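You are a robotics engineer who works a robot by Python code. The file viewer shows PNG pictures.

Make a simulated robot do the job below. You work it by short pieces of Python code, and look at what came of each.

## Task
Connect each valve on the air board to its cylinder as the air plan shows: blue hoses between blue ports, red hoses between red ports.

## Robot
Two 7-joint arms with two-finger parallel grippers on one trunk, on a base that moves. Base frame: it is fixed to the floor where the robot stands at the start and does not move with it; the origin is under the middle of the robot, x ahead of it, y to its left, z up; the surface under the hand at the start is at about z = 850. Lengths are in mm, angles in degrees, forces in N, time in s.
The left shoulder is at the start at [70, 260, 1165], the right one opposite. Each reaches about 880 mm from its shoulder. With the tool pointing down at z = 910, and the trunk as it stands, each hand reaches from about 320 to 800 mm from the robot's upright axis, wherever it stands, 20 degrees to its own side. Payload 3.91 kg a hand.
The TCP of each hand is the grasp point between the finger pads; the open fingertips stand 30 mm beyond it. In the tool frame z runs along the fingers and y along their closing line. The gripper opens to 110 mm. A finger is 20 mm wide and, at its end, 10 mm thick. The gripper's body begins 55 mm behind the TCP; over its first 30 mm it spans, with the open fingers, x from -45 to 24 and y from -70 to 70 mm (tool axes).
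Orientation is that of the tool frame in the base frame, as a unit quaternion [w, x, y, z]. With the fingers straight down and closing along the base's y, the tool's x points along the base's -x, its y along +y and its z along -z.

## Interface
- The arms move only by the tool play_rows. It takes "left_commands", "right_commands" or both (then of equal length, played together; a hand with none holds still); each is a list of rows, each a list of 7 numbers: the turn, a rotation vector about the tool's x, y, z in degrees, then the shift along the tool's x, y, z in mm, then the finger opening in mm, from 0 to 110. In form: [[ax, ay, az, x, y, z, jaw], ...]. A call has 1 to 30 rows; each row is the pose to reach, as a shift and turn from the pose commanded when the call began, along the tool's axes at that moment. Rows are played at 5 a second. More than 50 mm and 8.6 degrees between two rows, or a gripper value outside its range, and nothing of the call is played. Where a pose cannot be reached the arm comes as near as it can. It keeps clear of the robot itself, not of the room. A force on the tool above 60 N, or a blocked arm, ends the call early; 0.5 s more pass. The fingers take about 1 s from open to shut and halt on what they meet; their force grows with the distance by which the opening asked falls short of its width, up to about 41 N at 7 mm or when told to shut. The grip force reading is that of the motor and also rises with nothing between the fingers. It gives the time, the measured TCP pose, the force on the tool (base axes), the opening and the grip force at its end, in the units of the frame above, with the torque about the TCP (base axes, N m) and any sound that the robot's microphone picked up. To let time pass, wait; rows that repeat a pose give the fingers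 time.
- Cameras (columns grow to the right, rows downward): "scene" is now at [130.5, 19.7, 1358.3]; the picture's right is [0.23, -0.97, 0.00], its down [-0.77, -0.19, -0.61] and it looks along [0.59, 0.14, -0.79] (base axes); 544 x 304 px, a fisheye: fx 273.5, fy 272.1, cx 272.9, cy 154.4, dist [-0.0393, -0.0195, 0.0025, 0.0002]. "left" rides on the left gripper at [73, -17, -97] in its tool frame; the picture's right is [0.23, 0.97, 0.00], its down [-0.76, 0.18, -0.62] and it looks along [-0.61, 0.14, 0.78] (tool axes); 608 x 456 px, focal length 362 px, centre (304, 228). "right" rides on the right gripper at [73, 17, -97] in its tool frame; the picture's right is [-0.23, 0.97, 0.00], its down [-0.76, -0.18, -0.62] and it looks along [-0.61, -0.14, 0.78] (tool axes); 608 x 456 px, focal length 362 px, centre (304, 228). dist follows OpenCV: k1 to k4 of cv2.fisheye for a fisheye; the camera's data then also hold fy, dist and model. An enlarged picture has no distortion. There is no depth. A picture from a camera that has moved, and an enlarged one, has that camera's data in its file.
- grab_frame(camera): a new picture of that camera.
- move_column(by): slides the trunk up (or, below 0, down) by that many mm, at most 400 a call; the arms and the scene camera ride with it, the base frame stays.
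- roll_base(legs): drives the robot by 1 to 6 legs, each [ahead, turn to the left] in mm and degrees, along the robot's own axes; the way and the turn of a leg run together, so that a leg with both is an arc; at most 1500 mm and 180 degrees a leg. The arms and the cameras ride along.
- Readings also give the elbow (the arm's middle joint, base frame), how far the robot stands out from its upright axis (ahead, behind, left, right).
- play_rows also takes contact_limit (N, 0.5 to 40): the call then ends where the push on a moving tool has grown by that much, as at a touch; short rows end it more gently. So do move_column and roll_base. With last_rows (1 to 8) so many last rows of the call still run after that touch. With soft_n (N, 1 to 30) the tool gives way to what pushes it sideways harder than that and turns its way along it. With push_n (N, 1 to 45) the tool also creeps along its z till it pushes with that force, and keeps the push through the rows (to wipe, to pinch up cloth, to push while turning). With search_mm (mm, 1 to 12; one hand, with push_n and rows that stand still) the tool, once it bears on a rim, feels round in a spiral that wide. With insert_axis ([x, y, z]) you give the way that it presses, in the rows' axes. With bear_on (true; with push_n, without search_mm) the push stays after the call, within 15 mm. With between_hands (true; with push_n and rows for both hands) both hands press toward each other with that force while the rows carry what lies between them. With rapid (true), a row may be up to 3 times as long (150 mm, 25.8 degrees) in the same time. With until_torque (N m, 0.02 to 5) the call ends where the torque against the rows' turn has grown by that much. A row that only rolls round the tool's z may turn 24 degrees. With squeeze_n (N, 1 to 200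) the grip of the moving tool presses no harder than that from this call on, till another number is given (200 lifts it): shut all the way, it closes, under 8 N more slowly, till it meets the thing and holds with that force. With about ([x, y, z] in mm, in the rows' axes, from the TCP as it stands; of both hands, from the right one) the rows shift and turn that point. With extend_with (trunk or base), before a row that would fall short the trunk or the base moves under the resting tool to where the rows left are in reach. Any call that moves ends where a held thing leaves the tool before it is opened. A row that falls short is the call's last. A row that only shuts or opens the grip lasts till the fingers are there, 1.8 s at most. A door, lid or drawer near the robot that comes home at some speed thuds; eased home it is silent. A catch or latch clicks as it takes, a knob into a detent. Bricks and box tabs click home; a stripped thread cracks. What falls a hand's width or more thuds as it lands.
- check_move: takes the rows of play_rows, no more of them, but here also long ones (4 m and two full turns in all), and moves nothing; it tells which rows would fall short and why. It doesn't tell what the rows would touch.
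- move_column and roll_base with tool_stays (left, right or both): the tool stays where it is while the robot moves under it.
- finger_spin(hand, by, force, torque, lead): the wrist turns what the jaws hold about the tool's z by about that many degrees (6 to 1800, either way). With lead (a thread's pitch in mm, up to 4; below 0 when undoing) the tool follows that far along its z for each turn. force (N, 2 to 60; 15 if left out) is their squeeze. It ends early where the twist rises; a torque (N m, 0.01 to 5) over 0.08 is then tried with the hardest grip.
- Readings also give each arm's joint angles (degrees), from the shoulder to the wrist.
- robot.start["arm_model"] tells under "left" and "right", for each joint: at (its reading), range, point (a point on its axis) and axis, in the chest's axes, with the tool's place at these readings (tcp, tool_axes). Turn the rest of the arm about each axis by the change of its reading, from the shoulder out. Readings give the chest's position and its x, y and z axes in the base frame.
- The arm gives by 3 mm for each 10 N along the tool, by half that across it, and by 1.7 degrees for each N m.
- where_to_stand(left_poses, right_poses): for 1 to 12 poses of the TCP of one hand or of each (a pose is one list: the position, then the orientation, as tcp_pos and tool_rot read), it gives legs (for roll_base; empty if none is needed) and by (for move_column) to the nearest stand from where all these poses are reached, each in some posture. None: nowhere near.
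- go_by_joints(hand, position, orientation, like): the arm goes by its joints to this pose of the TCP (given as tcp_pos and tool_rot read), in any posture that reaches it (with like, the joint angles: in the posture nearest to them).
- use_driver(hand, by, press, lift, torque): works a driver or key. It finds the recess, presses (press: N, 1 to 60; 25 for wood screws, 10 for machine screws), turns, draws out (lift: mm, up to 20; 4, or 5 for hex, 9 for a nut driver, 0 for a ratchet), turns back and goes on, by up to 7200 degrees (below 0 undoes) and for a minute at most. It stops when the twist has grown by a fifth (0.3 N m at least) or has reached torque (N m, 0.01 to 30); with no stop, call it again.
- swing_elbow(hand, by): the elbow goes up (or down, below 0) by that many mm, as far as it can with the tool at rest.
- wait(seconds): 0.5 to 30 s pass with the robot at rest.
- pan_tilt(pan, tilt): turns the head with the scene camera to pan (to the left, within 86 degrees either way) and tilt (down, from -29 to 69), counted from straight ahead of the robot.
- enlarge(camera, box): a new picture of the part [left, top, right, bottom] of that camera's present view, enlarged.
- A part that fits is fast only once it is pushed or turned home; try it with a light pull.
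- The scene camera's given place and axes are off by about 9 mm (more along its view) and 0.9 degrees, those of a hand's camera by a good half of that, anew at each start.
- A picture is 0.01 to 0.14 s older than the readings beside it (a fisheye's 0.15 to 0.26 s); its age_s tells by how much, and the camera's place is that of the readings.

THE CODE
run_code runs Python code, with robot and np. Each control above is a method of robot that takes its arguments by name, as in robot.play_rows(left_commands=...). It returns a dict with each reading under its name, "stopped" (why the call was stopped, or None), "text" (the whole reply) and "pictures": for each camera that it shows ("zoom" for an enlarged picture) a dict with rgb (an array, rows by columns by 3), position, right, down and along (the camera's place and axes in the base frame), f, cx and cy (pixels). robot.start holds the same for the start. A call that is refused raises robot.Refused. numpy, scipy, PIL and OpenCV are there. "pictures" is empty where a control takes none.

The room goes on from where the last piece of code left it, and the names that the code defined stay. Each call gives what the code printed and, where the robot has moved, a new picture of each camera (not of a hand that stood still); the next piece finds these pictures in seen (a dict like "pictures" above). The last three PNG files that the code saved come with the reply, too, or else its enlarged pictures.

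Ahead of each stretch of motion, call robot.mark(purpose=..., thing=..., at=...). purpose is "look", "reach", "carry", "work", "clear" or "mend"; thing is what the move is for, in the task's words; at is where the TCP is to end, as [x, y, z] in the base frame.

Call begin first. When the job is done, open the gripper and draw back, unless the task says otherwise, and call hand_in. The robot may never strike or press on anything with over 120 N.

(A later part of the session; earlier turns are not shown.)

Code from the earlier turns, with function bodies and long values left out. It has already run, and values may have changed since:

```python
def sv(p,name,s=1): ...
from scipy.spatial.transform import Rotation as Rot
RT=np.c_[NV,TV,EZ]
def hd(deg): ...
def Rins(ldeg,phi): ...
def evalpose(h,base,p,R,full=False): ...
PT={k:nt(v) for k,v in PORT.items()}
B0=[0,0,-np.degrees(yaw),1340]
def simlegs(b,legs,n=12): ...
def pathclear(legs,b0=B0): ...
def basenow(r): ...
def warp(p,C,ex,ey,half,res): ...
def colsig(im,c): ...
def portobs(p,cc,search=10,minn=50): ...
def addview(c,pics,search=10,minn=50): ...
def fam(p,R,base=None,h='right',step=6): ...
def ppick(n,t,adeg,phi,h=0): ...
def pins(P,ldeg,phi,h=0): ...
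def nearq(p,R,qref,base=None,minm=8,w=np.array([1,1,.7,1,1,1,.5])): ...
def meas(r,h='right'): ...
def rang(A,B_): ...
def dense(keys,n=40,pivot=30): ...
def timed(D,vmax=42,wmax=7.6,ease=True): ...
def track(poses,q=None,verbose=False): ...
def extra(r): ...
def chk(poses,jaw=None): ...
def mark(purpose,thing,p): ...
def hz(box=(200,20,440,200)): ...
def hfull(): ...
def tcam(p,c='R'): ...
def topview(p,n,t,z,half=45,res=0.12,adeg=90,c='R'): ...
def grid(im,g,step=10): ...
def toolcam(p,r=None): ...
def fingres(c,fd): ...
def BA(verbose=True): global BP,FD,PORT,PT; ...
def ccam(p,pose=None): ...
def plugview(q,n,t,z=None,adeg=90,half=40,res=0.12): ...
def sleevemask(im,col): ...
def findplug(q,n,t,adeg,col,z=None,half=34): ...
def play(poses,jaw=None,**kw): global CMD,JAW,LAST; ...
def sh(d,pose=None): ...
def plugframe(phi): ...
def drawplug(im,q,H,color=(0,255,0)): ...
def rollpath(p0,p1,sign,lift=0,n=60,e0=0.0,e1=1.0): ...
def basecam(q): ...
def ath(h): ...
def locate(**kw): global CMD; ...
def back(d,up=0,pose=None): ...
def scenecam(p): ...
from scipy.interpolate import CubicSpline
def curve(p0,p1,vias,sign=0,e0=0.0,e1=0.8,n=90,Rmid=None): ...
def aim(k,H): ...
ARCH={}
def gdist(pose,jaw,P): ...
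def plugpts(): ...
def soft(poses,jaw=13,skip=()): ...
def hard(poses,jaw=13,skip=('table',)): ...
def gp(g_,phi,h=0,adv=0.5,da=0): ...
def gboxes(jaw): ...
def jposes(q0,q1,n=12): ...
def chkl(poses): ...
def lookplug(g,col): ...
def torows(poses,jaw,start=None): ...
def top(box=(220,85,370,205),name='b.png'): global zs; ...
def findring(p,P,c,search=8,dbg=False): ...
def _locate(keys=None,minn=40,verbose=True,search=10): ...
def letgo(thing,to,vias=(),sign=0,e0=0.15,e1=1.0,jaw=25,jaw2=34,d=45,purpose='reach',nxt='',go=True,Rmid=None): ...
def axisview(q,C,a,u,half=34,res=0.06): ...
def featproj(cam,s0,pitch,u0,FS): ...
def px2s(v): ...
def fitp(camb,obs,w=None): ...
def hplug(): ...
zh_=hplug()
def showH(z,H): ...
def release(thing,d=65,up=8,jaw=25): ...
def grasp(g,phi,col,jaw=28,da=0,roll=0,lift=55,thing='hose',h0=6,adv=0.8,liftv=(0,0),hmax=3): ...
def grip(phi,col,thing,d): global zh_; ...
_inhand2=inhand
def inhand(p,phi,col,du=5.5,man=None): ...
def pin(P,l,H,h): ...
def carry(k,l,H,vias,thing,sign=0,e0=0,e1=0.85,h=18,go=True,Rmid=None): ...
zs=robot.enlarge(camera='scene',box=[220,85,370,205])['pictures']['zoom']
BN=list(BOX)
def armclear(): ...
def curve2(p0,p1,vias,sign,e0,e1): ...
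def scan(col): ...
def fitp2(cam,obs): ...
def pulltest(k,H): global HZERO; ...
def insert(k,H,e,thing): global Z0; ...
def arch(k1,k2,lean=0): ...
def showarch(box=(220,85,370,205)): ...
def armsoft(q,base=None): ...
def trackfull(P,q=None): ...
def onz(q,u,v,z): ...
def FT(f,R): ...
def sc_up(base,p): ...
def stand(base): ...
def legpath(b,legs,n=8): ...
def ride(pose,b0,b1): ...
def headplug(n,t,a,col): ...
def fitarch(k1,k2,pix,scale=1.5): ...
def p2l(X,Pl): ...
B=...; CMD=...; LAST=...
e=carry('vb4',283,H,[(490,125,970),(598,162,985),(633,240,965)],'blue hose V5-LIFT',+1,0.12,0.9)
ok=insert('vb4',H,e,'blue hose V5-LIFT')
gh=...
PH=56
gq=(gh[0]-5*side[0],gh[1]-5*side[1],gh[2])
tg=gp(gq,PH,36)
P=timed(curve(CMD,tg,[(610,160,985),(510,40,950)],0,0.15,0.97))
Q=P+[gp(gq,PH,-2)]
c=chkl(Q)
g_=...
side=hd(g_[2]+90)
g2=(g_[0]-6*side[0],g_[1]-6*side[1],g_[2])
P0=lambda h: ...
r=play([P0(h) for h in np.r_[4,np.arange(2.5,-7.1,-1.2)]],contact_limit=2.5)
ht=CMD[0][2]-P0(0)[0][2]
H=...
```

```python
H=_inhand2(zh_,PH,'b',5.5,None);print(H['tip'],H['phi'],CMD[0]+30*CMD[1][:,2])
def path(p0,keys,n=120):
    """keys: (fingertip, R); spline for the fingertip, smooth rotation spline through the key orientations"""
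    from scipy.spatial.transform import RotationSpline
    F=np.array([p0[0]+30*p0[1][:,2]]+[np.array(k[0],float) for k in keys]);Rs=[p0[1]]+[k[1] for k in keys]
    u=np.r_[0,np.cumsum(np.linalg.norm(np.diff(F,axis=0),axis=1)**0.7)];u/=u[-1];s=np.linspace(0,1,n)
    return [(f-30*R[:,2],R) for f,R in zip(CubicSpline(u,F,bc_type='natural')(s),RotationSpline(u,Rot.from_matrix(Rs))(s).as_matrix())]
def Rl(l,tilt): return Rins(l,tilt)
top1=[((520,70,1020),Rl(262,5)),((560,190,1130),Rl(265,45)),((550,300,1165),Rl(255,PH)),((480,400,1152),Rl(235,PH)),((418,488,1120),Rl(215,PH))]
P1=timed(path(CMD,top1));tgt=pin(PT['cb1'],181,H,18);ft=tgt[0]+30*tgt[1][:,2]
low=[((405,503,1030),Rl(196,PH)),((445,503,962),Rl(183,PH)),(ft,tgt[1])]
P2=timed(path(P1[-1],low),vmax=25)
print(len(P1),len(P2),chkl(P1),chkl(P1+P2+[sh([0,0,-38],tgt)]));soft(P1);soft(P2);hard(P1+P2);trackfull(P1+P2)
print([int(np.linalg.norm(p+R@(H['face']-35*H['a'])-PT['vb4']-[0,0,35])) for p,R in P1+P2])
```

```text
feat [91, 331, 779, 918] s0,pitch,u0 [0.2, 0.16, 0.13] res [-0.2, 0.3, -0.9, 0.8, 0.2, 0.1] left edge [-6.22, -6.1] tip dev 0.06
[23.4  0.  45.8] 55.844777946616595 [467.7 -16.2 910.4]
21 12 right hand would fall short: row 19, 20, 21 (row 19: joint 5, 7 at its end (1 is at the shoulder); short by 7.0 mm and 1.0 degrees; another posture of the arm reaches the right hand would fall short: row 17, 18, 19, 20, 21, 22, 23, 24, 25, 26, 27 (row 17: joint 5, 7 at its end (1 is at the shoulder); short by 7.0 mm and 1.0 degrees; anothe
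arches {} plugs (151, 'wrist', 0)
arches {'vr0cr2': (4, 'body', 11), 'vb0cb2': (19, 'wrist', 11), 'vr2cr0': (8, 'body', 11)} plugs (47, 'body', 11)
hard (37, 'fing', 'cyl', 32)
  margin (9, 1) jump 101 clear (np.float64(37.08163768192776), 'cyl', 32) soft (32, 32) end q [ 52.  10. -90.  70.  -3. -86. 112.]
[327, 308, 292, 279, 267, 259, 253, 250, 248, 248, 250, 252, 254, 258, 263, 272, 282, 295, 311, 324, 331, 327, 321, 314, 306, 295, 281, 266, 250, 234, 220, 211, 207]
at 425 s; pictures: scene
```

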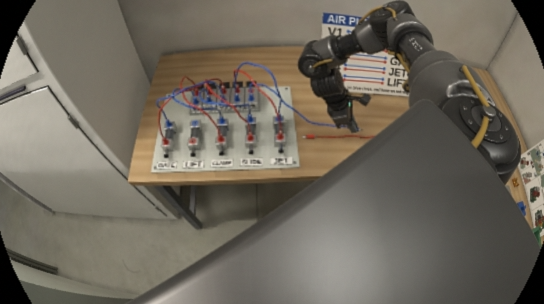

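```python
track(P1+P2,verbose=True)
for nm,p in (('o2',FT(*top1[3])),('o3',P1[-1]),('o4',FT(*low[0])),('o5',FT(*low[1])),('cb1',tgt)):
    print(nm);fam(*p,step=9)
```

```text
0 [  79.7   50.5 -128.3   89.7  -73.9   -7.5   89.3] 10 (np.float64(66.90391257924648), 'table')
1 [  80.8   56.9 -120.8   94.5  -74.7  -10.    85.5] 9 (np.float64(88.61960064685991), 'table')
2 [  83.3   61.9 -117.3   98.6  -72.9  -10.    81.9] 11 (np.float64(110.58006861292563), 'table')
3 [  80.9   67.2 -107.2  101.2  -73.3  -10.    77.2] 10 (np.float64(132.6882408226311), 'table')
4 [  82.    71.  -104.   103.2  -70.1   -7.5   73.3] 13 (np.float64(154.6476323491679), 'table')
5 [ 75.9  74.5 -92.2 104.  -69.2  -5.   68.8] 14 (np.float64(174.05020287610284), 'table')
6 [ 80.9  77.  -96.2 104.5 -63.    0.   66.1] 21 (np.float64(184.7388579966266), 'cyl')
7 [ 83.4  79.  -97.5 104.3 -57.5   5.   63.8] 26 (np.float64(194.52324494013985), 'cyl')
8 [  86.7   80.2 -100.6  103.9  -51.2   10.    62.8] 32 (np.float64(199.01719616984224), 'plan9')
9 [  98.4   80.5 -114.7  103.7  -41.6   15.    64. ] 32 (np.float64(199.7822397695965), 'plan10')
10 [  97.6   80.2 -114.5  103.9  -33.9   17.5   66.2] 32 (np.float64(204.5662080849552), 'plan11')
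11 [ 103.3   78.1 -123.3  105.7  -22.6   16.2   72. ] 23 (np.float64(218.07285985396635), 'plan11')
12 [  87.6   76.9 -104.7  109.1  -21.8    8.6   76. ] 34 (np.float64(241.7674549369004), 'plan11')
13 [  98.6   72.3 -120.7  114.4  -12.3   -2.5   83.6] 26 (np.float64(253.98439842024268), 'valve')
14 [ 81.2  69.8 -98.9 120.3 -18.4 -17.4  88. ] 23 (np.float64(251.50932124886168), 'cyl')
15 [  84.8   63.3 -105.4  125.5  -16.4  -33.2   96. ] 18 (np.float64(247.48856997969062), 'cyl')
16 [  93.8   52.3 -120.2  128.8  -12.1  -49.1  108. ] 15 (np.float64(246.1164045661248), 'cyl')
17 [  99.    37.6 -127.2  129.5  -22.   -62.5  133.2] 14 (np.float64(241.7391599727473), 'cyl')
18 [ 31.   27.7 -55.6 127.5  22.1 -84.4  32. ] 16 (np.float64(213.08565025981352), 'table')
19 [ 47.8  29.6 -75.3 124.4   6.9 -90.4  68. ] 19 (np.float64(222.02114141287598), 'cyl')
20 [ 50.4  27.  -78.2 122.5   2.5 -93.5  76. ] 21 (np.float64(217.9975495204353), 'cyl')
21 [ 52.4  25.6 -81.7 120.6  -1.  -95.4  84. ] 19 (np.float64(205.75427896188125), 'cyl')
22 [ 56.2  22.4 -90.3 116.5   1.4 -98.6  92. ] 16 (np.float64(183.7385512026836), 'cyl')
23 [  55.4   19.   -91.7  111.6   -2.4 -101.3  100. ] 13 (np.float64(161.3451881060598), 'cyl')
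24 [  55.2   15.9  -94.8  106.    -0.5 -102.9  104. ] 12 (np.float64(138.10516997212525), 'cyl')
25 [  53.7   13.3  -95.1   99.8   -0.9 -103.3  108. ] 11 (np.float64(114.14646277652442), 'cyl')
26 [  52.    11.5  -94.1   93.4   -3.  -102.5  112. ] 12 (np.float64(90.4411306665289), 'cyl')
27 [  51.3   10.1  -94.6   87.3   -0.1 -100.6  112. ] 14 (np.float64(69.53288658754613), 'cyl')
28 [ 50.8   9.5 -94.   81.9   0.7 -97.5 112. ] 17 (np.float64(54.66528836538885), 'cyl')
29 [ 50.7   9.7 -92.7  77.7   0.1 -93.8 112. ] 21 (np.float64(45.615360583301026), 'cyl')
30 [ 51.   10.1 -91.4  74.1  -1.3 -89.9 112. ] 22 (np.float64(40.52043062956625), 'cyl')
31 [ 51.4  10.3 -90.4  71.3  -2.3 -87.  112. ] 22 (np.float64(38.072934345569365), 'cyl')
32 [ 51.6  10.3 -89.9  69.9  -2.8 -85.7 112. ] 22 (np.float64(37.08163768192776), 'cyl')
rows 33 worst margin (np.float64(9.282043870048724), 1) jump 101 clear (np.float64(37.08163768192776), 'cyl', 32) end q [ 51.6  10.3 -89.9  69.9  -2.8 -85.7 112. ]
o2
   [ 20.8  -0.  -14.9 128.5  76.2 -99.7 -76. ] 7 183 [ 227.2  174.6 1071.3]
   [  21.9    3.2  -18.7  128.4   81.7 -100.   -76.5] 2 180 [ 242.4  161.7 1074.1]
   [ 32.8  33.4 -20.  128.4 -80.4 -53.8 104. ] 3 247 [ 370.8   20.7 1159.4]
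   [ 46.3  48.1 -49.  128.8 -55.1 -52.5 105.9] 15 330 [ 416.2  -29.2 1242.3]
   [ 66.9  53.9 -80.6 129.  -35.9 -51.9 108. ] 14 335 [ 445.2  -36.3 1321.8]
   [ 104.5   44.6 -138.4  129.1   -0.6  -51.5  112. ] 8 335 [ 467.7   22.5 1463.1]
o3
   [ 27.    4.6 -26.3 120.4 -78.2 -97.5 102.3] 5 186 [ 269.   172.1 1089.7]
   [ 31.5  13.9 -39.7 121.4 -55.8 -95.3  96. ] 19 193 [ 314.5  136.4 1109.5]
   [ 34.6  18.  -47.3 121.9 -43.5 -94.6  92. ] 20 201 [ 336.7  122.5 1124.4]
   [ 41.9  23.9 -62.3 122.4 -20.2 -93.7  84. ] 21 225 [ 374.   107.9 1157.9]
   [ 50.4  27.  -78.2 122.5   2.5 -93.5  76. ] 21 256 [ 404.5  108.1 1195.6]
   [ 59.9  27.1 -94.7 122.3  25.3 -93.9  68. ] 21 288 [ 427.7  123.2 1236. ]
   [  69.4   24.  -111.4  121.7   48.7  -94.8   60. ] 20 292 [ 442.1  152.8 1278.2]
   [  74.5   20.9 -120.6  121.2   61.7  -95.8   56. ] 19 289 [ 445.   175.9 1302.2]
   [  80.4   15.6 -131.8  120.4   78.2  -97.5   51.4] 5 286 [ 442.2  210.1 1332.3]
   [ 106.2  -11.5 -140.9  120.5  -76.2  -54.6 -128. ] 6 335 [ 344.5  354.3 1493.4]
o4
   [ 11.3 -18.7 -41.1  97.2  80.9 -37.5 -35.4] 3 264 [  95.5  247.2 1073.9]
   [  34.6    3.4  -51.3   97.   -82.3 -112.5  145.2] 1 200 [ 288.4  206.6 1113.3]
   [  37.8    7.   -58.5   99.   -70.  -109.2  140. ] 5 198 [ 311.4  196.6 1125. ]
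   [  42.    10.6  -67.6  101.2  -53.1 -106.3  132. ] 8 204 [ 336.7  186.8 1141.6]
   [  45.8   13.1  -75.9  102.7  -37.1 -104.6  124. ] 10 213 [ 356.   181.7 1158. ]
   [  51.5   14.9  -88.2  103.8  -13.6 -103.4  112. ] 11 232 [ 377.8  182.8 1182.7]
   [  57.2   14.6 -100.5  103.9    9.9 -103.3  100. ] 11 252 [ 392.1  194.2 1207.2]
   [  62.6   12.1 -112.6  102.9   33.5 -104.3   88. ] 10 247 [ 398.4  215.5 1230.7]
   [  65.9    9.2 -120.6  101.6   49.4 -105.8   80. ] 9 240 [ 397.7  235.2 1245.8]
   [  69.3    5.3 -129.2   99.6   65.9 -108.4   72. ] 6 231 [ 392.3  260.  1261.8]
   [  72.7    0.1 -138.4   97.    82.4 -112.5   65. ] 1 223 [ 381.2  289.4 1279.3]
o5
   [ 19.8 -16.7 -44.1  70.5  80.8 -37.5  -6.8] 3 195 [ 143.2  264.9 1086.7]
   [ 22.  -14.3 -50.   69.3  83.9 -42.5  -4. ] 0 195 [ 160.5  260.7 1087.4]
   [  47.2    3.9  -74.4   75.5  -65.1 -100.7  160. ] 12 195 [ 331.1  238.  1162.7]
   [  47.6    5.9  -77.6   78.6  -52.6 -100.   150.1] 15 195 [ 338.7  227.3 1163.3]
   [ 48.5   8.2 -83.1  81.8 -33.6 -99.3 136. ] 15 195 [ 348.   216.1 1166.2]
   [ 50.5   9.6 -92.4  83.8  -5.1 -98.8 116. ] 16 195 [ 357.1  210.5 1172.7]
   [  52.1    9.1 -100.1   83.3   17.9  -99.   100. ] 16 194 [ 359.   215.6 1177.5]
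   [  53.6    3.2 -113.9   75.2   66.2 -100.8   64. ] 14 162 [ 341.1  247.9 1179.2]
   [  53.6    5.5 -110.5   78.6   52.6 -100.    74.8] 15 171 [ 349.6  236.3 1180.2]
   [  78.2  -20.7 -143.4   70.5  -80.8  -37.5 -128.3] 2 195 [ 293.4  388.5 1318.8]
cb1
   [ 27.6 -13.2 -39.1  56.3  67.2 -40.    8.3] 9 140 [ 196.7  271.2 1102.9]
   [ 25.8 -17.1 -29.5  57.4  64.9 -32.5   1.8] 5 140 [ 177.2  282.4 1104.4]
   [ 24.4 -21.4 -19.4  58.8  61.6 -25.   -5. ] 1 140 [ 157.6  295.6 1108.8]
   [ 38.1   0.  -75.6  57.7  64.1 -70.   39.2] 19 136 [ 279.9  235.  1121.4]
   [ 43.8   5.3 -87.3  62.8  50.2 -80.   60.4] 28 137 [ 318.6  220.1 1141.5]
   [ 49.2   9.6 -91.1  68.9  19.4 -85.2  92. ] 29 140 [ 352.6  207.9 1166.5]
   [ 53.7   9.4 -89.   68.6 -21.9 -85.  129.3] 30 140 [ 368.1  219.4 1190.5]
   [ 59.    5.  -93.3  62.5 -51.3 -79.6 160. ] 12 140 [ 368.1  254.8 1217.2]
   [  69.5   -5.4 -119.6   55.7  -68.5  -57.5 -165.2] 6 140 [ 350.4  319.7 1268.8]
   [  74.2  -12.1 -137.9   56.1  -67.7  -42.5 -151.5] 9 140 [ 330.5  351.2 1292.7]
at 425 s; pictures: none, as the robot has not moved
```

```python
def sc2(base,p):
    r_=evalpose('right',base,p[0],p[1],True)
    if r_ is None: return -99
    Q,s_,m,c,E=r_;k=(Q[:,2]<30)&(Q[:,1]<140)&(Q[:,6]>0)
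    if not k.any(): return -50
    return np.minimum(s_,88-np.abs(Q[:,5]))[k].max()
K2={'o3':[FT((418,488,1120),Rins(l,t_)) for l in (215,235) for t_ in (40,PH)],'o4':[FT((405,503,1030),Rins(l,t_)) for l in (196,215) for t_ in (45,PH)],'o5':[FT((445,503,962),Rins(l,PH)) for l in (185,192)],
    'cb1':[pins(PT['cb1'],183,PH,-6)],'cr1':[pins(PT['cr1'],200,PH,30)]}
res=[]
for n_ in (-320,-280,-240,-200,-160,-120):
    for t_ in (200,260,310,360):
        for h_ in (10,20,30,40,50,60):
            for z_ in (1300,1414):
                s=[int(max(sc2((n_,t_,h_,z_),p) for p in v)) for v in K2.values()];res.append((min(s),(n_,t_,h_,z_),s))
res.sort(key=lambda a:-a[0])
for a in res[:25]: print(a)
print(BN.index('cab')); print({k:globals()[k] for k in ('BOX','BOXES','BLO','BHI') if k in globals()}.keys())
```

```text
(34, (-320, 360, 50, 1414), [35, 35, 34, 40, 40])
(33, (-320, 260, 60, 1414), [36, 37, 33, 37, 39])
(33, (-320, 310, 50, 1414), [39, 39, 33, 35, 39])
(32, (-320, 310, 60, 1414), [32, 33, 34, 41, 40])
(31, (-320, 360, 40, 1414), [43, 43, 33, 31, 40])
(31, (-280, 310, 50, 1414), [31, 33, 31, 35, 37])
(31, (-280, 360, 40, 1414), [35, 36, 31, 34, 38])
(30, (-320, 360, 60, 1414), [30, 30, 34, 42, 41])
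(30, (-280, 260, 50, 1414), [36, 33, 30, 33, 36])
(29, (-280, 260, 60, 1414), [29, 30, 29, 37, 36])
(29, (-280, 310, 40, 1414), [40, 36, 29, 32, 35])
(27, (-320, 310, 30, 1300), [46, 39, 27, 27, 36])
(27, (-280, 200, 60, 1414), [35, 31, 27, 33, 35])
(27, (-280, 360, 50, 1414), [27, 29, 33, 38, 38])
(27, (-240, 360, 30, 1414), [36, 35, 27, 29, 33])
(27, (-240, 360, 40, 1414), [27, 30, 27, 32, 35])
(26, (-320, 360, 30, 1300), [42, 39, 26, 35, 35])
(26, (-240, 310, 40, 1414), [32, 30, 26, 29, 33])
(25, (-280, 360, 30, 1414), [43, 40, 29, 25, 36])
(24, (-320, 200, 60, 1414), [40, 37, 33, 24, 38])
(24, (-280, 310, 60, 1414), [24, 27, 31, 38, 38])
(24, (-240, 260, 40, 1414), [38, 31, 24, 28, 31])
(23, (-320, 200, 50, 1300), [39, 32, 23, 31, 28])
(23, (-320, 260, 40, 1300), [42, 35, 23, 31, 32])
(23, (-320, 260, 50, 1414), [42, 40, 32, 23, 38])
7
dict_keys(['BOX'])
at 425 s; pictures: none, as the robot has not moved
```

```python
def s2(b): return [int(max(sc2(b,p) for p in v)) for v in K2.values()]
for a in (-130,-170,-210):
    for tu in (0,10,20,30):
        b=legpath(B,[[a,tu]])[-1];print([[a,tu]],b.round(),s2(b))
for lg in ([[-40,-20],[-130,25]],[[-30,-30],[-100,0],[-30,35]],[[-20,-25],[-120,0],[-20,30]],[[-90,-25],[-70,30]]):
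    b=legpath(B,lg)[-1];print(lg,b.round(),s2(b))
```

```text
[[-130, 0]] [-214.  187.   33. 1414.] [43, 30, 18, -99, 21]
[[-130, 10]] [-207.  178.   43. 1414.] [36, 27, 19, 14, 25]
[[-130, 20]] [-200.  170.   53. 1414.] [30, 23, 14, 25, 28]
[[-130, 30]] [-191.  163.   63. 1414.] [23, 5, 3, 28, 24]
[[-170, 0]] [-248.  165.   33. 1414.] [42, 30, 13, -99, 15]
[[-170, 10]] [-239.  153.   43. 1414.] [44, 33, 23, -99, 29]
[[-170, 20]] [-229.  143.   53. 1414.] [36, 26, 23, 18, 28]
[[-170, 30]] [-217.  133.   63. 1414.] [31, 23, 15, 30, 31]
[[-210, 0]] [-281.  144.   33. 1414.] [40, 27, -99, -99, -99]
[[-210, 10]] [-270.  129.   43. 1414.] [48, 37, 22, -99, 24]
[[-210, 20]] [-258.  115.   53. 1414.] [43, 33, 24, -99, 30]
[[-210, 30]] [-244.  104.   63. 1414.] [35, 26, 24, 20, 32]
[[-40, -20], [-130, 25]] [-258.  187.   38. 1414.] [47, 38, 24, -99, 28]
[[-30, -30], [-100, 0], [-30, 35]] [-261.  233.   38. 1414.] [42, 36, 23, -99, 31]
[[-20, -25], [-120, 0], [-20, 30]] [-261.  227.   38. 1414.] [42, 36, 23, -99, 31]
[[-90, -25], [-70, 30]] [-252.  200.   38. 1414.] [44, 36, 24, -99, 29]
at 425 s; pictures: none, as the robot has not moved
```

```python
legs=[[-150,20]];BP=legpath(B,legs);B2=BP[-1];print(B2.round(),s2(B2))
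post=FT((420,458,1135),Rl(243,PH));pre=ride(post,B2,B);fpre=pre[0]+30*pre[1][:,2];print(fpre)
P1=timed(path(CMD,[((525,70,1020),Rl(260,5)),((585,190,1125),Rl(255,45)),(fpre,pre[1])]));print(len(P1),chkl(P1));soft(P1);hard(P1);trackfull(P1)
qpre=track(P1)
sw=[ride(pre,B,b) for b in BP];soft(sw)
def plugclear(P):
    A=np.vstack(list(ARCH.values()));return [int(min(np.linalg.norm(A-(p+R@H['tip']-s*R@H['a']),axis=1).min() for s in (0,15,30,50))) for p,R in P]
print('plug',plugclear(P1),plugclear(sw),'arm',[armsoft(qpre,b) for b in BP])
low=[((405,490,1075),Rl(218,PH)),((410,503,1010),Rl(198,PH)),((452,503,958),Rl(184,PH)),(ft,tgt[1])]
P2=timed(path(post,low),vmax=25);soft(P2);hard(P2);print('plug',plugclear(P2))
B0=B;B=list(B2);track(P2+[sh([0,0,-38],tgt)],q=qpre,verbose=True);B=B0
print([int(np.linalg.norm(p+R@(H['face']-35*H['a'])-PT['vb4']-[0,0,35])) for p,R in P1+sw+P2])
```

```text
[-214.  156.   53. 1414.] [33, 24, 20, 25, 29]
[ 593.8  325.  1135. ]
17 every row is in reach
arches {} plugs (151, 'wrist', 0)
hard (148, 'cbox', 'board', 0)
  margin (10, 0) jump 27 clear (np.float64(66.76343569307278), 'table', 0) soft (92, 0) end q [  89.   61. -115.  117.  -13.  -42.  106.]
rows 17 worst margin (np.float64(9.997390446749378), 0) jump 27 clear (np.float64(66.76343569307278), 'table', 0) end q [  88.7   61.4 -114.5  117.2  -12.6  -42.5  106.2]
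arches {} plugs (161, 'fing', 0)
Traceback (most recent call last):
  File "code186", line 8, in <module>
    print('plug',plugclear(P1),plugclear(sw),'arm',[armsoft(qpre,b) for b in BP])
                                                    ~~~~~~~^^^^^^^^
  File "code118", line 13, in armsoft
    P,rad=armpts('right',q,base or B);A=np.vstack(list(ARCH.values()));return round(float((np.linalg.norm(P[:14,None]-A,axis=2)-rad[:14,None]).min()))
                           ^^^^^^^^^
ValueError: The truth value of an array with more than one element is ambiguous. Use a.any() or a.all()
at 425 s; pictures: scene
```

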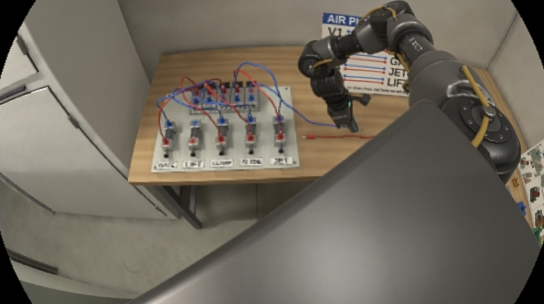

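```python
print('plug',plugclear(P1),plugclear(sw),'arm',[armsoft(qpre,list(b)) for b in BP])
low=[((405,490,1075),Rl(218,PH)),((410,503,1010),Rl(198,PH)),((452,503,958),Rl(184,PH)),(ft,tgt[1])]
P2=timed(path(post,low),vmax=25);soft(P2);hard(P2);print('plug',plugclear(P2))
B0=B;B=list(B2);track(P2+[sh([0,0,-38],tgt)],q=qpre,verbose=True);B=B0
print([int(np.linalg.norm(p+R@(H['face']-35*H['a'])-PT['vb4']-[0,0,35])) for p,R in P1+sw+P2])
```

```text
plug [212, 196, 177, 160, 145, 133, 124, 116, 106, 97, 81, 63, 48, 35, 22, 16, 18] [18, 32, 56, 55, 35, 28, 40, 36, 42] arm [94, 98, 106, 117, 130, 133, 133, 135, 141]
arches {'vr0cr2': (4, 'body', 13), 'vb0cb2': (19, 'wrist', 13), 'vr2cr0': (8, 'body', 13)} plugs (47, 'body', 13)
hard (37, 'fing', 'cyl', 13)
plug [37, 35, 41, 46, 49, 55, 65, 76, 80, 81, 84, 82, 74, 68]
0 [  91.7   57.3 -120.7  117.1  -11.3  -48.1  112. ] 26 (np.float64(223.7121444109122), 'cyl')
1 [  90.    51.2 -120.3  115.8  -17.5  -57.3  124. ] 26 (np.float64(207.55733226316477), 'cyl')
2 [  88.5   43.8 -118.6  112.9  -32.8  -64.1  144. ] 28 (np.float64(190.8459017171347), 'cyl')
3 [  81.5   37.6 -108.5  107.5  -55.6  -68.7  164. ] 8 (np.float64(172.79576239535896), 'cyl')
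4 [ 64.6  34.2 -83.9 100.  -70.8 -77.5 164. ] 8 (np.float64(152.26754075224977), 'cyl')
5 [ 57.3  29.3 -74.1  92.2 -74.6 -83.9 164. ] 8 (np.float64(130.32463982217382), 'cyl')
6 [ 55.6  25.7 -73.1  84.3 -71.6 -86.4 164. ] 8 (np.float64(107.64819497744388), 'cyl')
7 [ 56.   23.1 -75.5  76.4 -66.4 -85.8 164. ] 8 (np.float64(85.63696706938141), 'cyl')
8 [ 57.4  20.9 -79.4  68.6 -61.1 -82.9 164. ] 8 (np.float64(66.92986720615886), 'cyl')
9 [ 59.4  19.3 -84.3  61.4 -56.6 -78.1 164. ] 8 (np.float64(53.3983356101229), 'cyl')
10 [ 60.5  19.  -87.5  56.5 -50.3 -73.8 160. ] 12 (np.float64(45.020416555161546), 'cyl')
11 [ 61.4  18.9 -90.3  52.1 -44.8 -69.4 156. ] 16 (np.float64(40.28356281068909), 'cyl')
12 [ 61.6  18.9 -91.1  48.7 -40.6 -66.6 152. ] 20 (np.float64(37.9767094024096), 'cyl')
13 [ 61.8  18.6 -91.7  46.6 -39.2 -65.  150.8] 21 (np.float64(37.04819613663335), 'cyl')
14 [ 58.6  14.4 -94.1  36.6 -29.5 -60.  144.8] 20 (np.float64(-0.9531575140272253), 'cyl')
rows 15 worst margin (np.float64(8.0), 3) jump 25 clear (np.float64(-0.9531575140272253), 'cyl', 14) end q [ 58.6  14.4 -94.1  36.6 -29.5 -60.  144.8]
[326, 308, 292, 278, 266, 257, 252, 248, 246, 245, 244, 239, 234, 228, 223, 221, 221, 221, 225, 233, 243, 256, 271, 287, 306, 325, 323, 321, 318, 315, 309, 301, 291, 278, 263, 248, 233, 219, 211, 207]
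at 425 s; pictures: none, as the robot has not moved
```

```python
post=FT((422,456,1143),Rl(243,PH));pre=ride(post,B2,B);fpre=pre[0]+30*pre[1][:,2]
P1=timed(path(CMD,[((525,70,1020),Rl(260,5)),((592,190,1135),Rl(255,45)),(fpre,pre[1])]));print(len(P1),chkl(P1),plugclear(P1));qpre=track(P1)
B0=B;B=list(B2)
for low in ([((405,492,1075),Rl(232,PH)),((410,505,1010),Rl(215,PH)),((448,505,960),Rl(196,PH)),((492,502,946),Rl(184,PH)),(ft,tgt[1])],
            [((405,492,1075),Rl(230,48)),((412,505,1010),Rl(210,46)),((452,505,958),Rl(192,50)),((495,502,946),Rl(183,PH-2)),(ft,tgt[1])]):
    P2=timed(path(post,low),vmax=25);soft(P2);print([int(min(gdist(p,13,A) for A in ARCH.values())) for p in P2]);track(P2,q=qpre,verbose=True)
B=B0
```

```text
17 every row is in reach [212, 196, 177, 159, 145, 133, 125, 117, 109, 102, 87, 70, 55, 42, 30, 24, 25]
rows 17 worst margin (np.float64(10.041883751825452), 0) jump 15 clear (np.float64(66.54621263664615), 'table', 0) end q [  92.7   61.4 -118.3  117.7  -12.9  -41.9  108. ]
arches {'vr0cr2': (4, 'body', 12), 'vb0cb2': (19, 'wrist', 13), 'vr2cr0': (8, 'body', 13)} plugs (47, 'body', 13)
Traceback (most recent call last):
  File "code188", line 6, in <module>
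    P2=timed(path(post,low),vmax=25);soft(P2);print([int(min(gdist(p,13,A) for A in ARCH.values())) for p in P2]);track(P2,q=qpre,verbose=True)
                                                     ~~~^^^^^^^^^^^^^^^^^^^^^^^^^^^^^^^^^^^^^^^^^^^
TypeError: int() argument must be a string, a bytes-like object or a real number, not 'tuple'
at 425 s; pictures: scene
```

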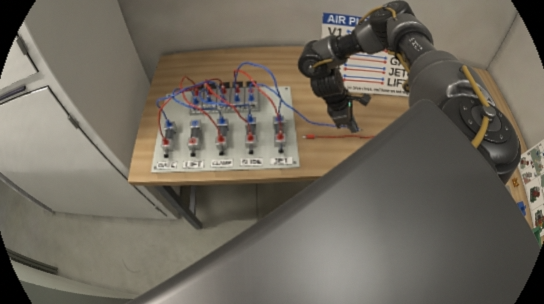

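```python
B=list(B2)
try:
    for low in ([((405,492,1075),Rl(232,PH)),((410,505,1010),Rl(215,PH)),((448,505,960),Rl(196,PH)),((492,502,946),Rl(184,PH)),(ft,tgt[1])],
            [((405,492,1075),Rl(230,48)),((412,505,1010),Rl(210,46)),((452,505,958),Rl(192,50)),((495,502,946),Rl(183,PH-2)),(ft,tgt[1])]):
        P2=timed(path(post,low),vmax=25);soft(P2);print([min(gdist(p,13,A)[0] for A in ARCH.values()) for p in P2]);track(P2,q=qpre,verbose=True)
finally: B=basenow(LAST)
print(B)
```

```text
arches {'vr0cr2': (4, 'body', 12), 'vb0cb2': (19, 'wrist', 13), 'vr2cr0': (8, 'body', 13)} plugs (47, 'body', 13)
[55, 38, 31, 30, 36, 46, 51, 50, 45, 38, 26, 11, 4, 4]
0 [  87.3   60.3 -112.8  117.   -14.1  -44.9  108. ] 26 (np.float64(230.55690853203942), 'cyl')
1 [  80.2   57.5 -106.5  115.3  -14.7  -49.8  108. ] 28 (np.float64(211.689025268002), 'cyl')
2 [  74.9   54.3 -102.8  113.2  -14.1  -54.3  108. ] 30 (np.float64(192.28955252326978), 'cyl')
3 [  75.3   50.  -107.   110.6  -12.2  -58.8  112. ] 33 (np.float64(172.0354212017319), 'cyl')
4 [  72.3   46.  -105.9  107.3  -13.2  -63.8  116. ] 36 (np.float64(150.7466703018398), 'cyl')
5 [  67.8   42.3 -102.   103.   -16.1  -68.8  120. ] 40 (np.float64(128.53554454509856), 'cyl')
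6 [ 63.3  38.6 -97.4  97.5 -19.4 -73.  124. ] 42 (np.float64(105.88186445224741), 'cyl')
7 [ 58.5  35.3 -92.   91.  -19.4 -76.1 124. ] 38 (np.float64(84.13953240041398), 'cyl')
8 [ 55.2  31.9 -87.4  83.6 -18.8 -78.1 124. ] 36 (np.float64(65.96514681149256), 'cyl')
9 [ 53.2  28.6 -83.1  75.7 -18.4 -79.3 124. ] 35 (np.float64(53.393253200293884), 'cyl')
10 [ 52.5  25.4 -79.6  67.3 -18.2 -79.3 124. ] 35 (np.float64(46.34439823031278), 'cyl')
11 [ 53.1  23.3 -78.2  59.8 -18.  -77.1 124. ] 36 (np.float64(41.89757381269419), 'cyl')
12 [ 54.   22.3 -78.4  54.8 -17.9 -74.1 124. ] 35 (np.float64(38.596888730058026), 'cyl')
13 [ 54.5  21.6 -78.6  52.1 -17.9 -72.5 124. ] 34 (np.float64(37.040250999220575), 'cyl')
rows 14 worst margin (np.float64(26.969685344261094), 0) jump 8 clear (np.float64(37.040250999220575), 'cyl', 13) end q [ 54.5  21.6 -78.6  52.1 -17.9 -72.5 124. ]
arches {'vr0cr2': (4, 'body', 13), 'vb0cb2': (19, 'wrist', 13), 'vr2cr0': (8, 'body', 13)} plugs (47, 'body', 13)
[55, 39, 32, 30, 35, 43, 49, 46, 40, 33, 23, 9, 5, 4]
0 [  91.3   59.  -116.9  116.9  -16.   -44.3  112. ] 27 (np.float64(230.51080404225218), 'cyl')
1 [  89.4   54.4 -114.9  114.7  -22.5  -47.5  120.1] 29 (np.float64(211.86949086362705), 'cyl')
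2 [  86.1   50.1 -110.9  111.8  -30.7  -50.   128.2] 32 (np.float64(192.63452614696513), 'cyl')
3 [  86.9   44.1 -113.6  108.3  -37.   -51.6  140. ] 32 (np.float64(172.44638781590132), 'cyl')
4 [  84.9   38.7 -112.8  103.7  -45.3  -53.4  152. ] 20 (np.float64(151.24906752286464), 'cyl')
5 [  83.1   33.3 -112.9   98.1  -52.7  -54.4  164. ] 8 (np.float64(129.7882978416927), 'cyl')
6 [ 72.9  31.9 -98.8  91.1 -60.4 -60.  164. ] 8 (np.float64(108.09544419178195), 'cyl')
7 [ 67.3  29.2 -92.4  83.8 -61.9 -64.3 164. ] 8 (np.float64(86.64773705838206), 'cyl')
8 [ 64.7  26.4 -90.5  76.2 -59.9 -66.7 164. ] 8 (np.float64(67.98497216662759), 'cyl')
9 [ 63.5  23.5 -90.6  68.  -56.9 -67.8 164. ] 8 (np.float64(54.1030509931735), 'cyl')
10 [ 63.3  20.8 -91.6  59.4 -53.7 -67.5 163.5] 8 (np.float64(46.89556107417411), 'cyl')
11 [ 63.2  19.1 -92.6  52.4 -48.6 -66.2 160. ] 12 (np.float64(42.61869321047675), 'cyl')
12 [ 63.   18.4 -93.6  48.1 -43.7 -64.4 156. ] 16 (np.float64(38.90158222452396), 'cyl')
13 [ 63.4  17.5 -95.5  45.2 -42.6 -62.5 156. ] 16 (np.float64(37.03949056713736), 'cyl')
rows 14 worst margin (np.float64(8.0), 5) jump 14 clear (np.float64(37.03949056713736), 'cyl', 13) end q [ 63.4  17.5 -95.5  45.2 -42.6 -62.5 156. ]
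[np.float64(-105.24769022701079), np.float64(258.3496926684434), np.float64(33.14859565062803), 1414.2]
at 425 s; pictures: none, as the robot has not moved
```

```python
mark('carry','blue hose V5-LIFT',sh([0,0,-32],tgt)[0])
r=play(P1);zh_=hplug();H=inhand(zh_,PH,'b');showH(zh_,H);top((150,20,330,180))
```

```text
t 428.4 err [-1.6 -0.6  1.5] 0.23 F [-0.7  0.5  0.2] jaw 10.8 40.8 q [79.9, 63.8, -100.0, 117.3, -19.5, -41.6, 104.4]
feat [88, 329, 783, 919] s0,pitch,u0 [0.14, -0.35, 0.66] res [-0.2, -0.6, 0.3, 0.5, 1.1, -0.3] left edge [-6.28, -5.98] tip dev 0.83
tip y 0.16 width 5.88
at 428 s; pictures: scene, right, a.png, b.png
```

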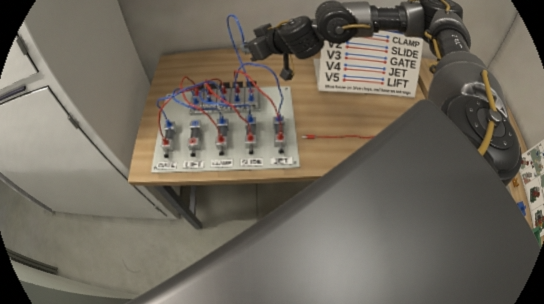

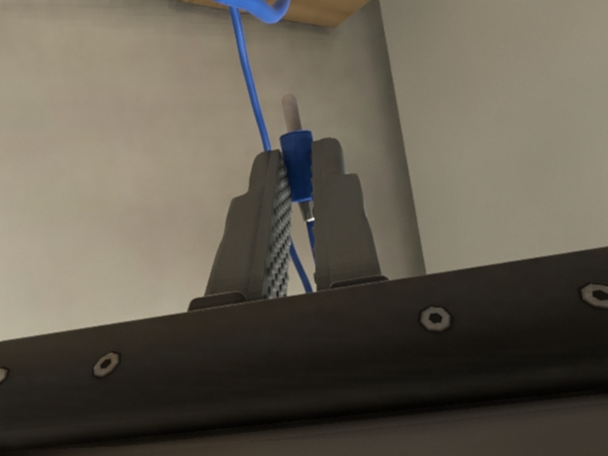

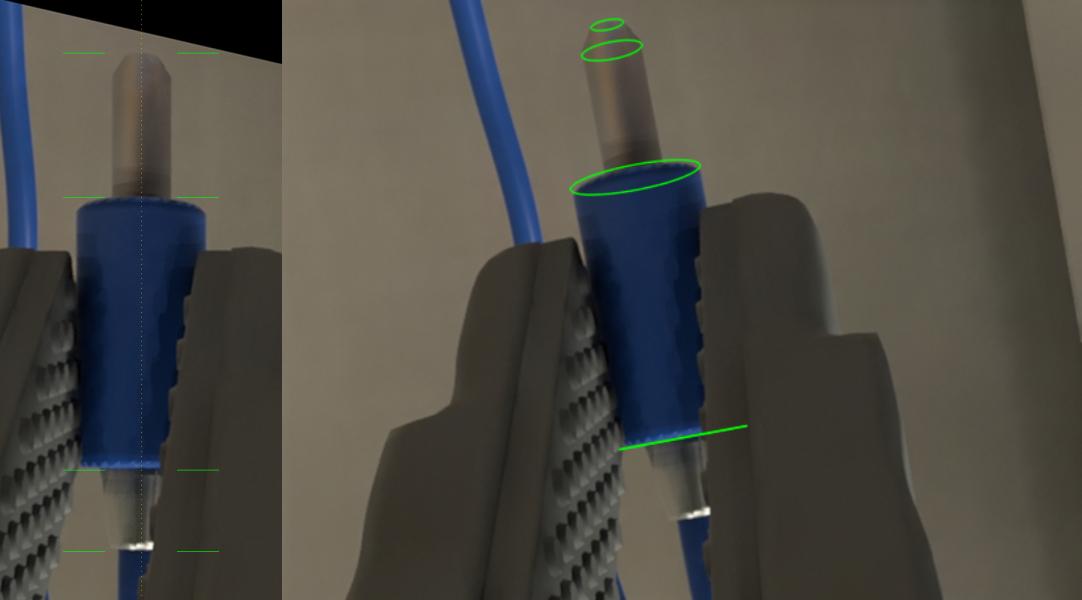

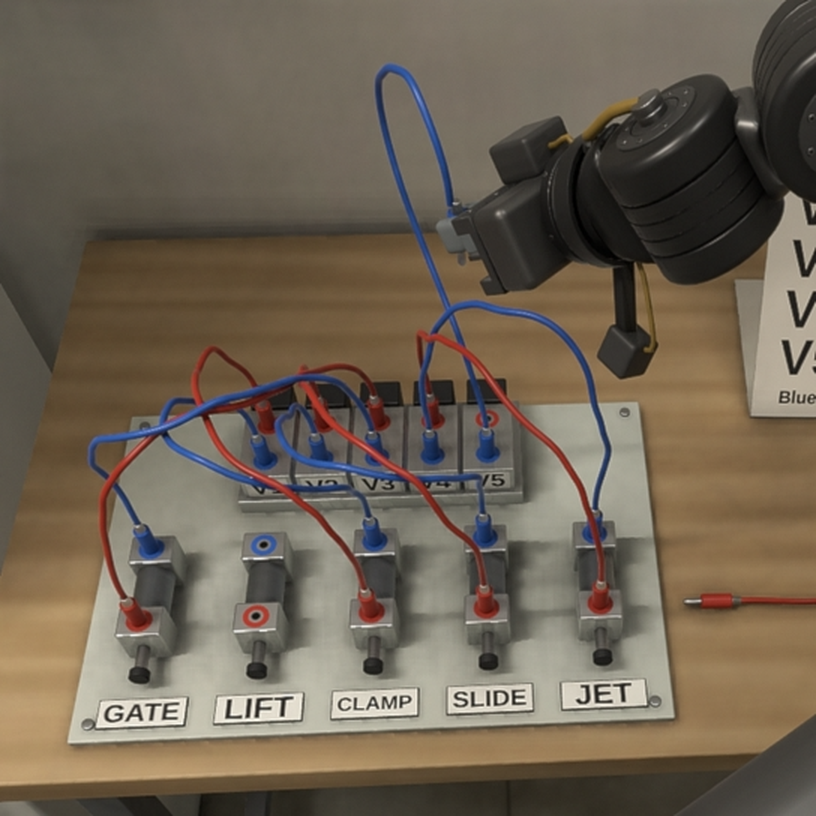

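```python
print(H['tip'],H['phi'])
r=robot.roll_base(legs=legs,contact_limit=5);LAST=r;CMD=meas(r);B=basenow(r);print(r['time_s'],r['stopped'],np.round(B,1),CMD[0]+30*CMD[1][:,2],RT.T@np.array(r['right_wrist_force']),r['right_joint angles']);extra(r)
top((190,0,370,160))
```

```text
[23.7  0.2 45.1] 56.34771270343385
431.9 None [-222.   158.6   52.7 1414.8] [ 420.7  450.8 1143.7] [-0.8 -0.1 -0.1] [79.8, 63.9, -99.9, 117.3, -19.4, -41.5, 104.2]
at 432 s; pictures: scene, right, left, b.png
```

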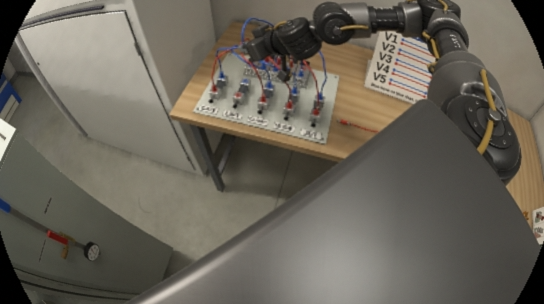

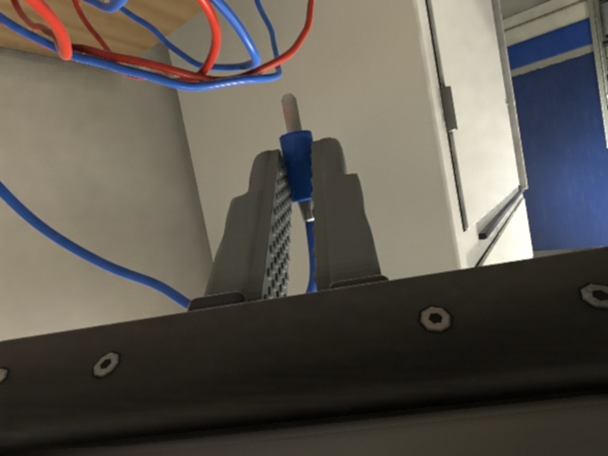

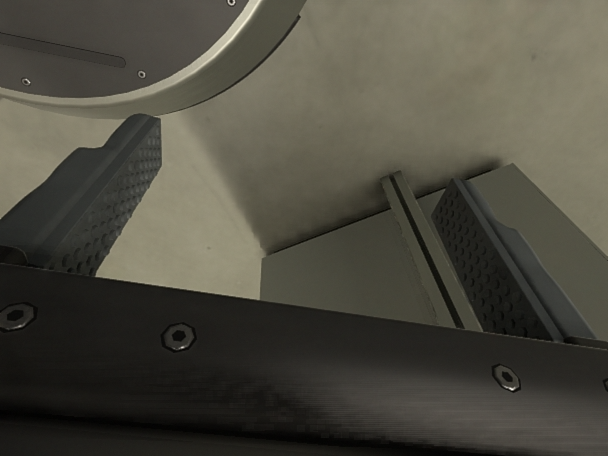

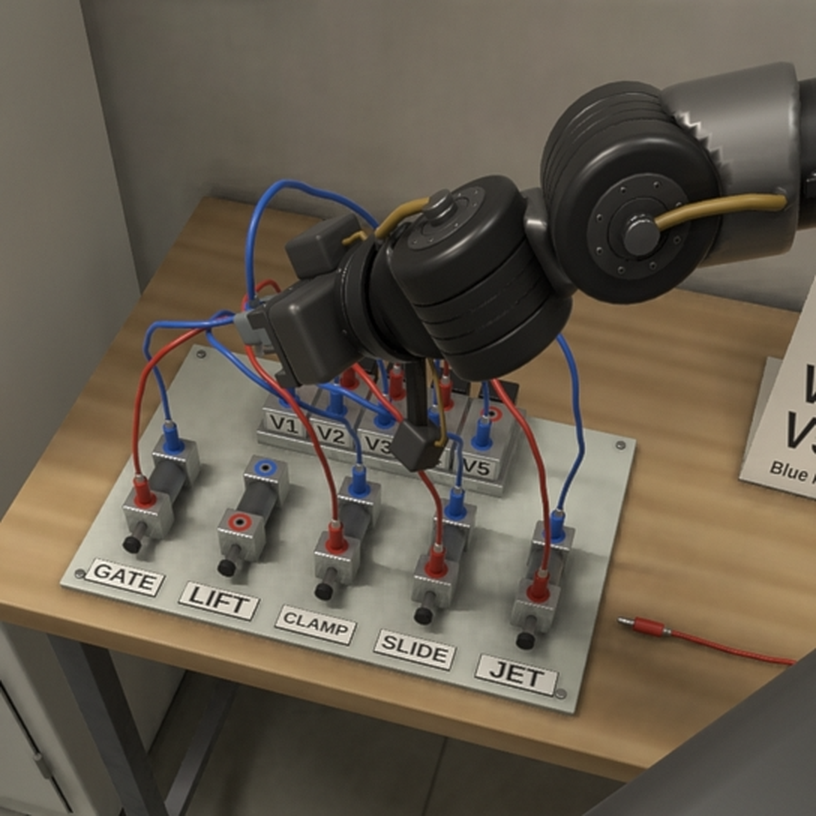

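```python
q=scenecam(zs)
for k,(u,v) in (('cb1',(265,468)),('cr1',(240,522)),('vr4',(494,413))): print(k,onz(q,u/1.5,v/1.5,PT[k][2])-PT[k])
H['tip']=(H['tip']+np.array([23.4,0.2,45.8]))/2;ph=np.radians(56.0);H['phi']=56.0;H['a']=np.array([np.sin(ph),0.003,np.cos(ph)]);H['face']=H['tip']-15*H['a']
tgt=pin(PT['cb1'],181,H,18);ft=tgt[0]+30*tgt[1][:,2]
low=[((405,492,1075),Rl(232,54)),((410,505,1010),Rl(214,53)),((448,505,960),Rl(195,54)),((492,502,947),Rl(184,PH)),(ft,tgt[1])]
P2=timed(path(CMD,low),vmax=25);print(len(P2),chkl(P2+[sh([0,0,-20],tgt),sh([0,0,-42],tgt)]));soft(P2);hard(P2);print(plugclear(P2));trackfull(P2+[sh([0,0,-40],tgt)])
```

```text
cb1 [-1.2  2.   0. ]
cr1 [-0.7  1.5  0. ]
vr4 [ 1.1 -0.4  0. ]
14 every row is in reach
arches {'vr0cr2': (4, 'body', 12), 'vb0cb2': (19, 'wrist', 13), 'vr2cr0': (8, 'body', 13)} plugs (47, 'body', 13)
hard (37, 'fing', 'cyl', 13)
[43, 36, 41, 46, 50, 55, 65, 76, 78, 79, 84, 80, 74, 68]
  margin (21, 14) jump 12 clear (np.float64(-3.054142098954685), 'cyl', 14) soft (32, 13) end q [ 55.  15. -85.  37. -16. -62. 127.]
at 432 s; pictures: scene
```

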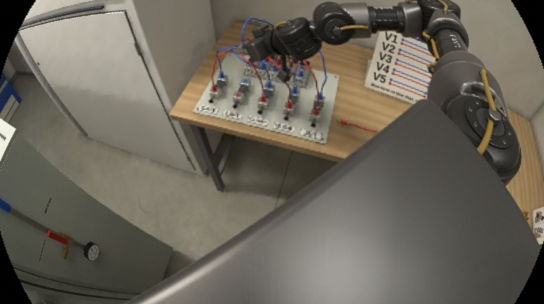

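```python
r=play(P2[:9]);F=RT.T@np.array(r['right_wrist_force'])
if not r['stopped'] and np.linalg.norm(F)<4:
    r=play(P2[9:],contact_limit=5)
    e=aim('cb1',H)
top((190,0,370,160))
```

```text
t 434.2 err [1.7 2.4 0.7] 0.38 F [ 0.   0.2 -0.6] jaw 10.8 41.0 q [56.8, 30.5, -84.6, 81.3, -32.8, -75.3, 134.3]
t 438.4 err [2.1 1.9 1. ] 0.46 F [0.5 0.2 1.2] jaw 10.8 40.7 q [57.8, 20.1, -84.0, 48.5, -25.5, -68.9, 133.5]
rings [('cb1', 72, 10.5), ('vb1', 41, 10.5), ('cb2', 54, 10.5), ('vr3', 47, 10.6), ('vb4', 55, 10.6)] 
  off [0.03, 3.63, 0.79, 0.01, 0.04, 0.15] sd [0.29, 0.09, 0.15] cost 1.3
tip - port [ 0.2  4.1 18.9] axis [0.004, 0.006, -1.0]
at 439 s; pictures: scene, right, a.png, b.png
```

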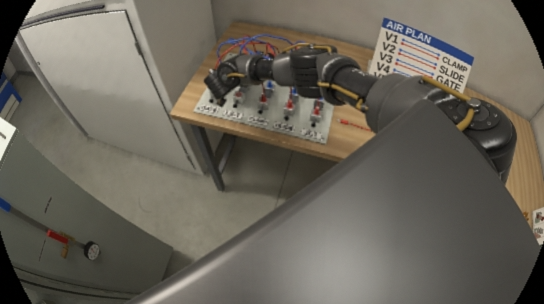

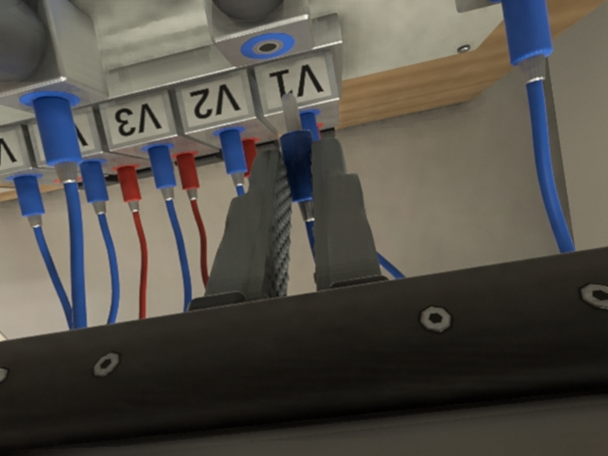

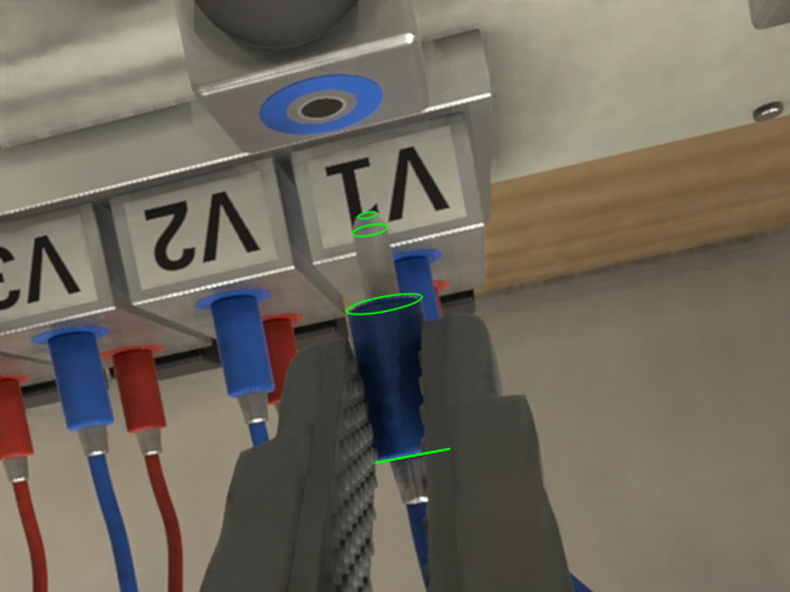

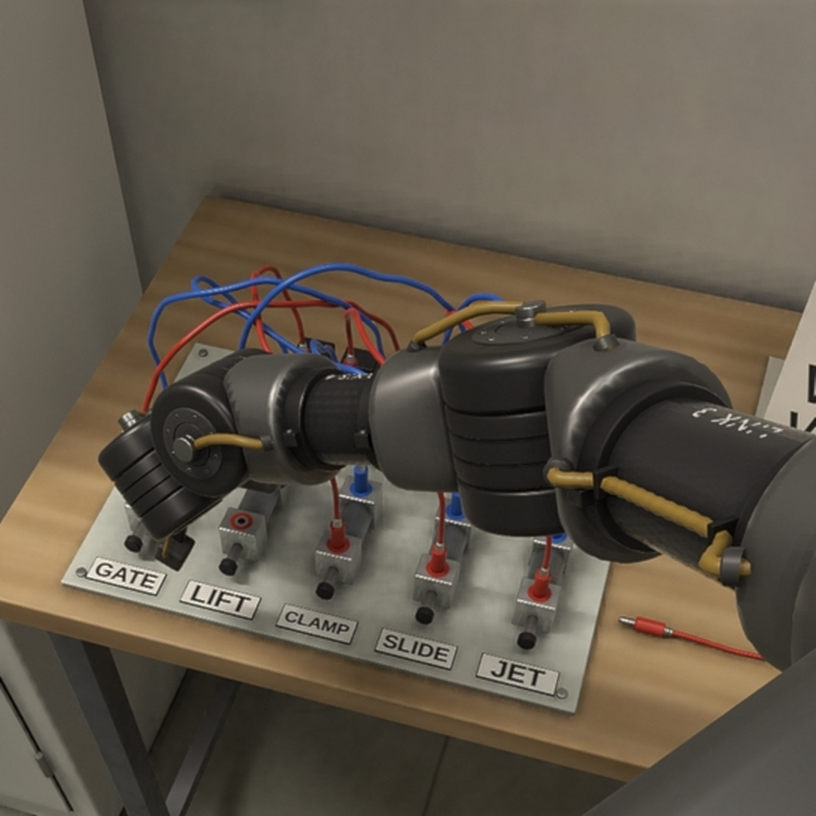

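```python
ok=insert('cb1',H,e,'blue hose V5-LIFT');print(ok)
```

```text
t 439.6 err [0.8 1.  1.1] 0.49 F [ 0.3 -0.6  0.2] jaw 10.8 41.1 q [56.8, 19.4, -85.6, 46.5, -23.1, -67.4, 133.2]
at mouth [-1.8 -0.6  3. ]
t 441.0 err [-0.4  1.5  0.9] 0.62 F [0.7 0.2 3.8] jaw 10.8 41.2 q [56.4, 18.0, -86.6, 43.3, -21.3, -65.6, 132.5]
t 442.7 err [0.  1.4 5.5] 0.63 F [-2.5  0.2 11.1] jaw 10.8 41.2 q [55.8, 16.1, -87.5, 39.0, -19.0, -63.3, 131.5]
   > heard: snap
depth -14.984462555696155
t 443.4 err [0.3 1.6 0.7] 0.22 F [-1.1 -0.6  2.3] jaw 10.8 41.0 q [55.8, 16.6, -86.9, 40.1, -19.8, -63.8, 131.5]
t 443.9 err [ 0.4  1.4 -0.8] 0.34 F [ 0.2  1.2 -1.8] jaw 10.8 40.4 q [55.8, 16.8, -86.8, 40.6, -19.9, -64.0, 131.5]
t 444.4 err [ 0.5  1.5 -1.6] 0.48 F [-3.2 -1.6 -2.9] jaw 10.8 40.7 q [55.9, 16.7, -86.5, 40.3, -20.0, -63.7, 131.3]
pull -2.9 tip - port [ -0.6   0.1 -15. ]
False
at 444 s; pictures: scene, right, a.png
```

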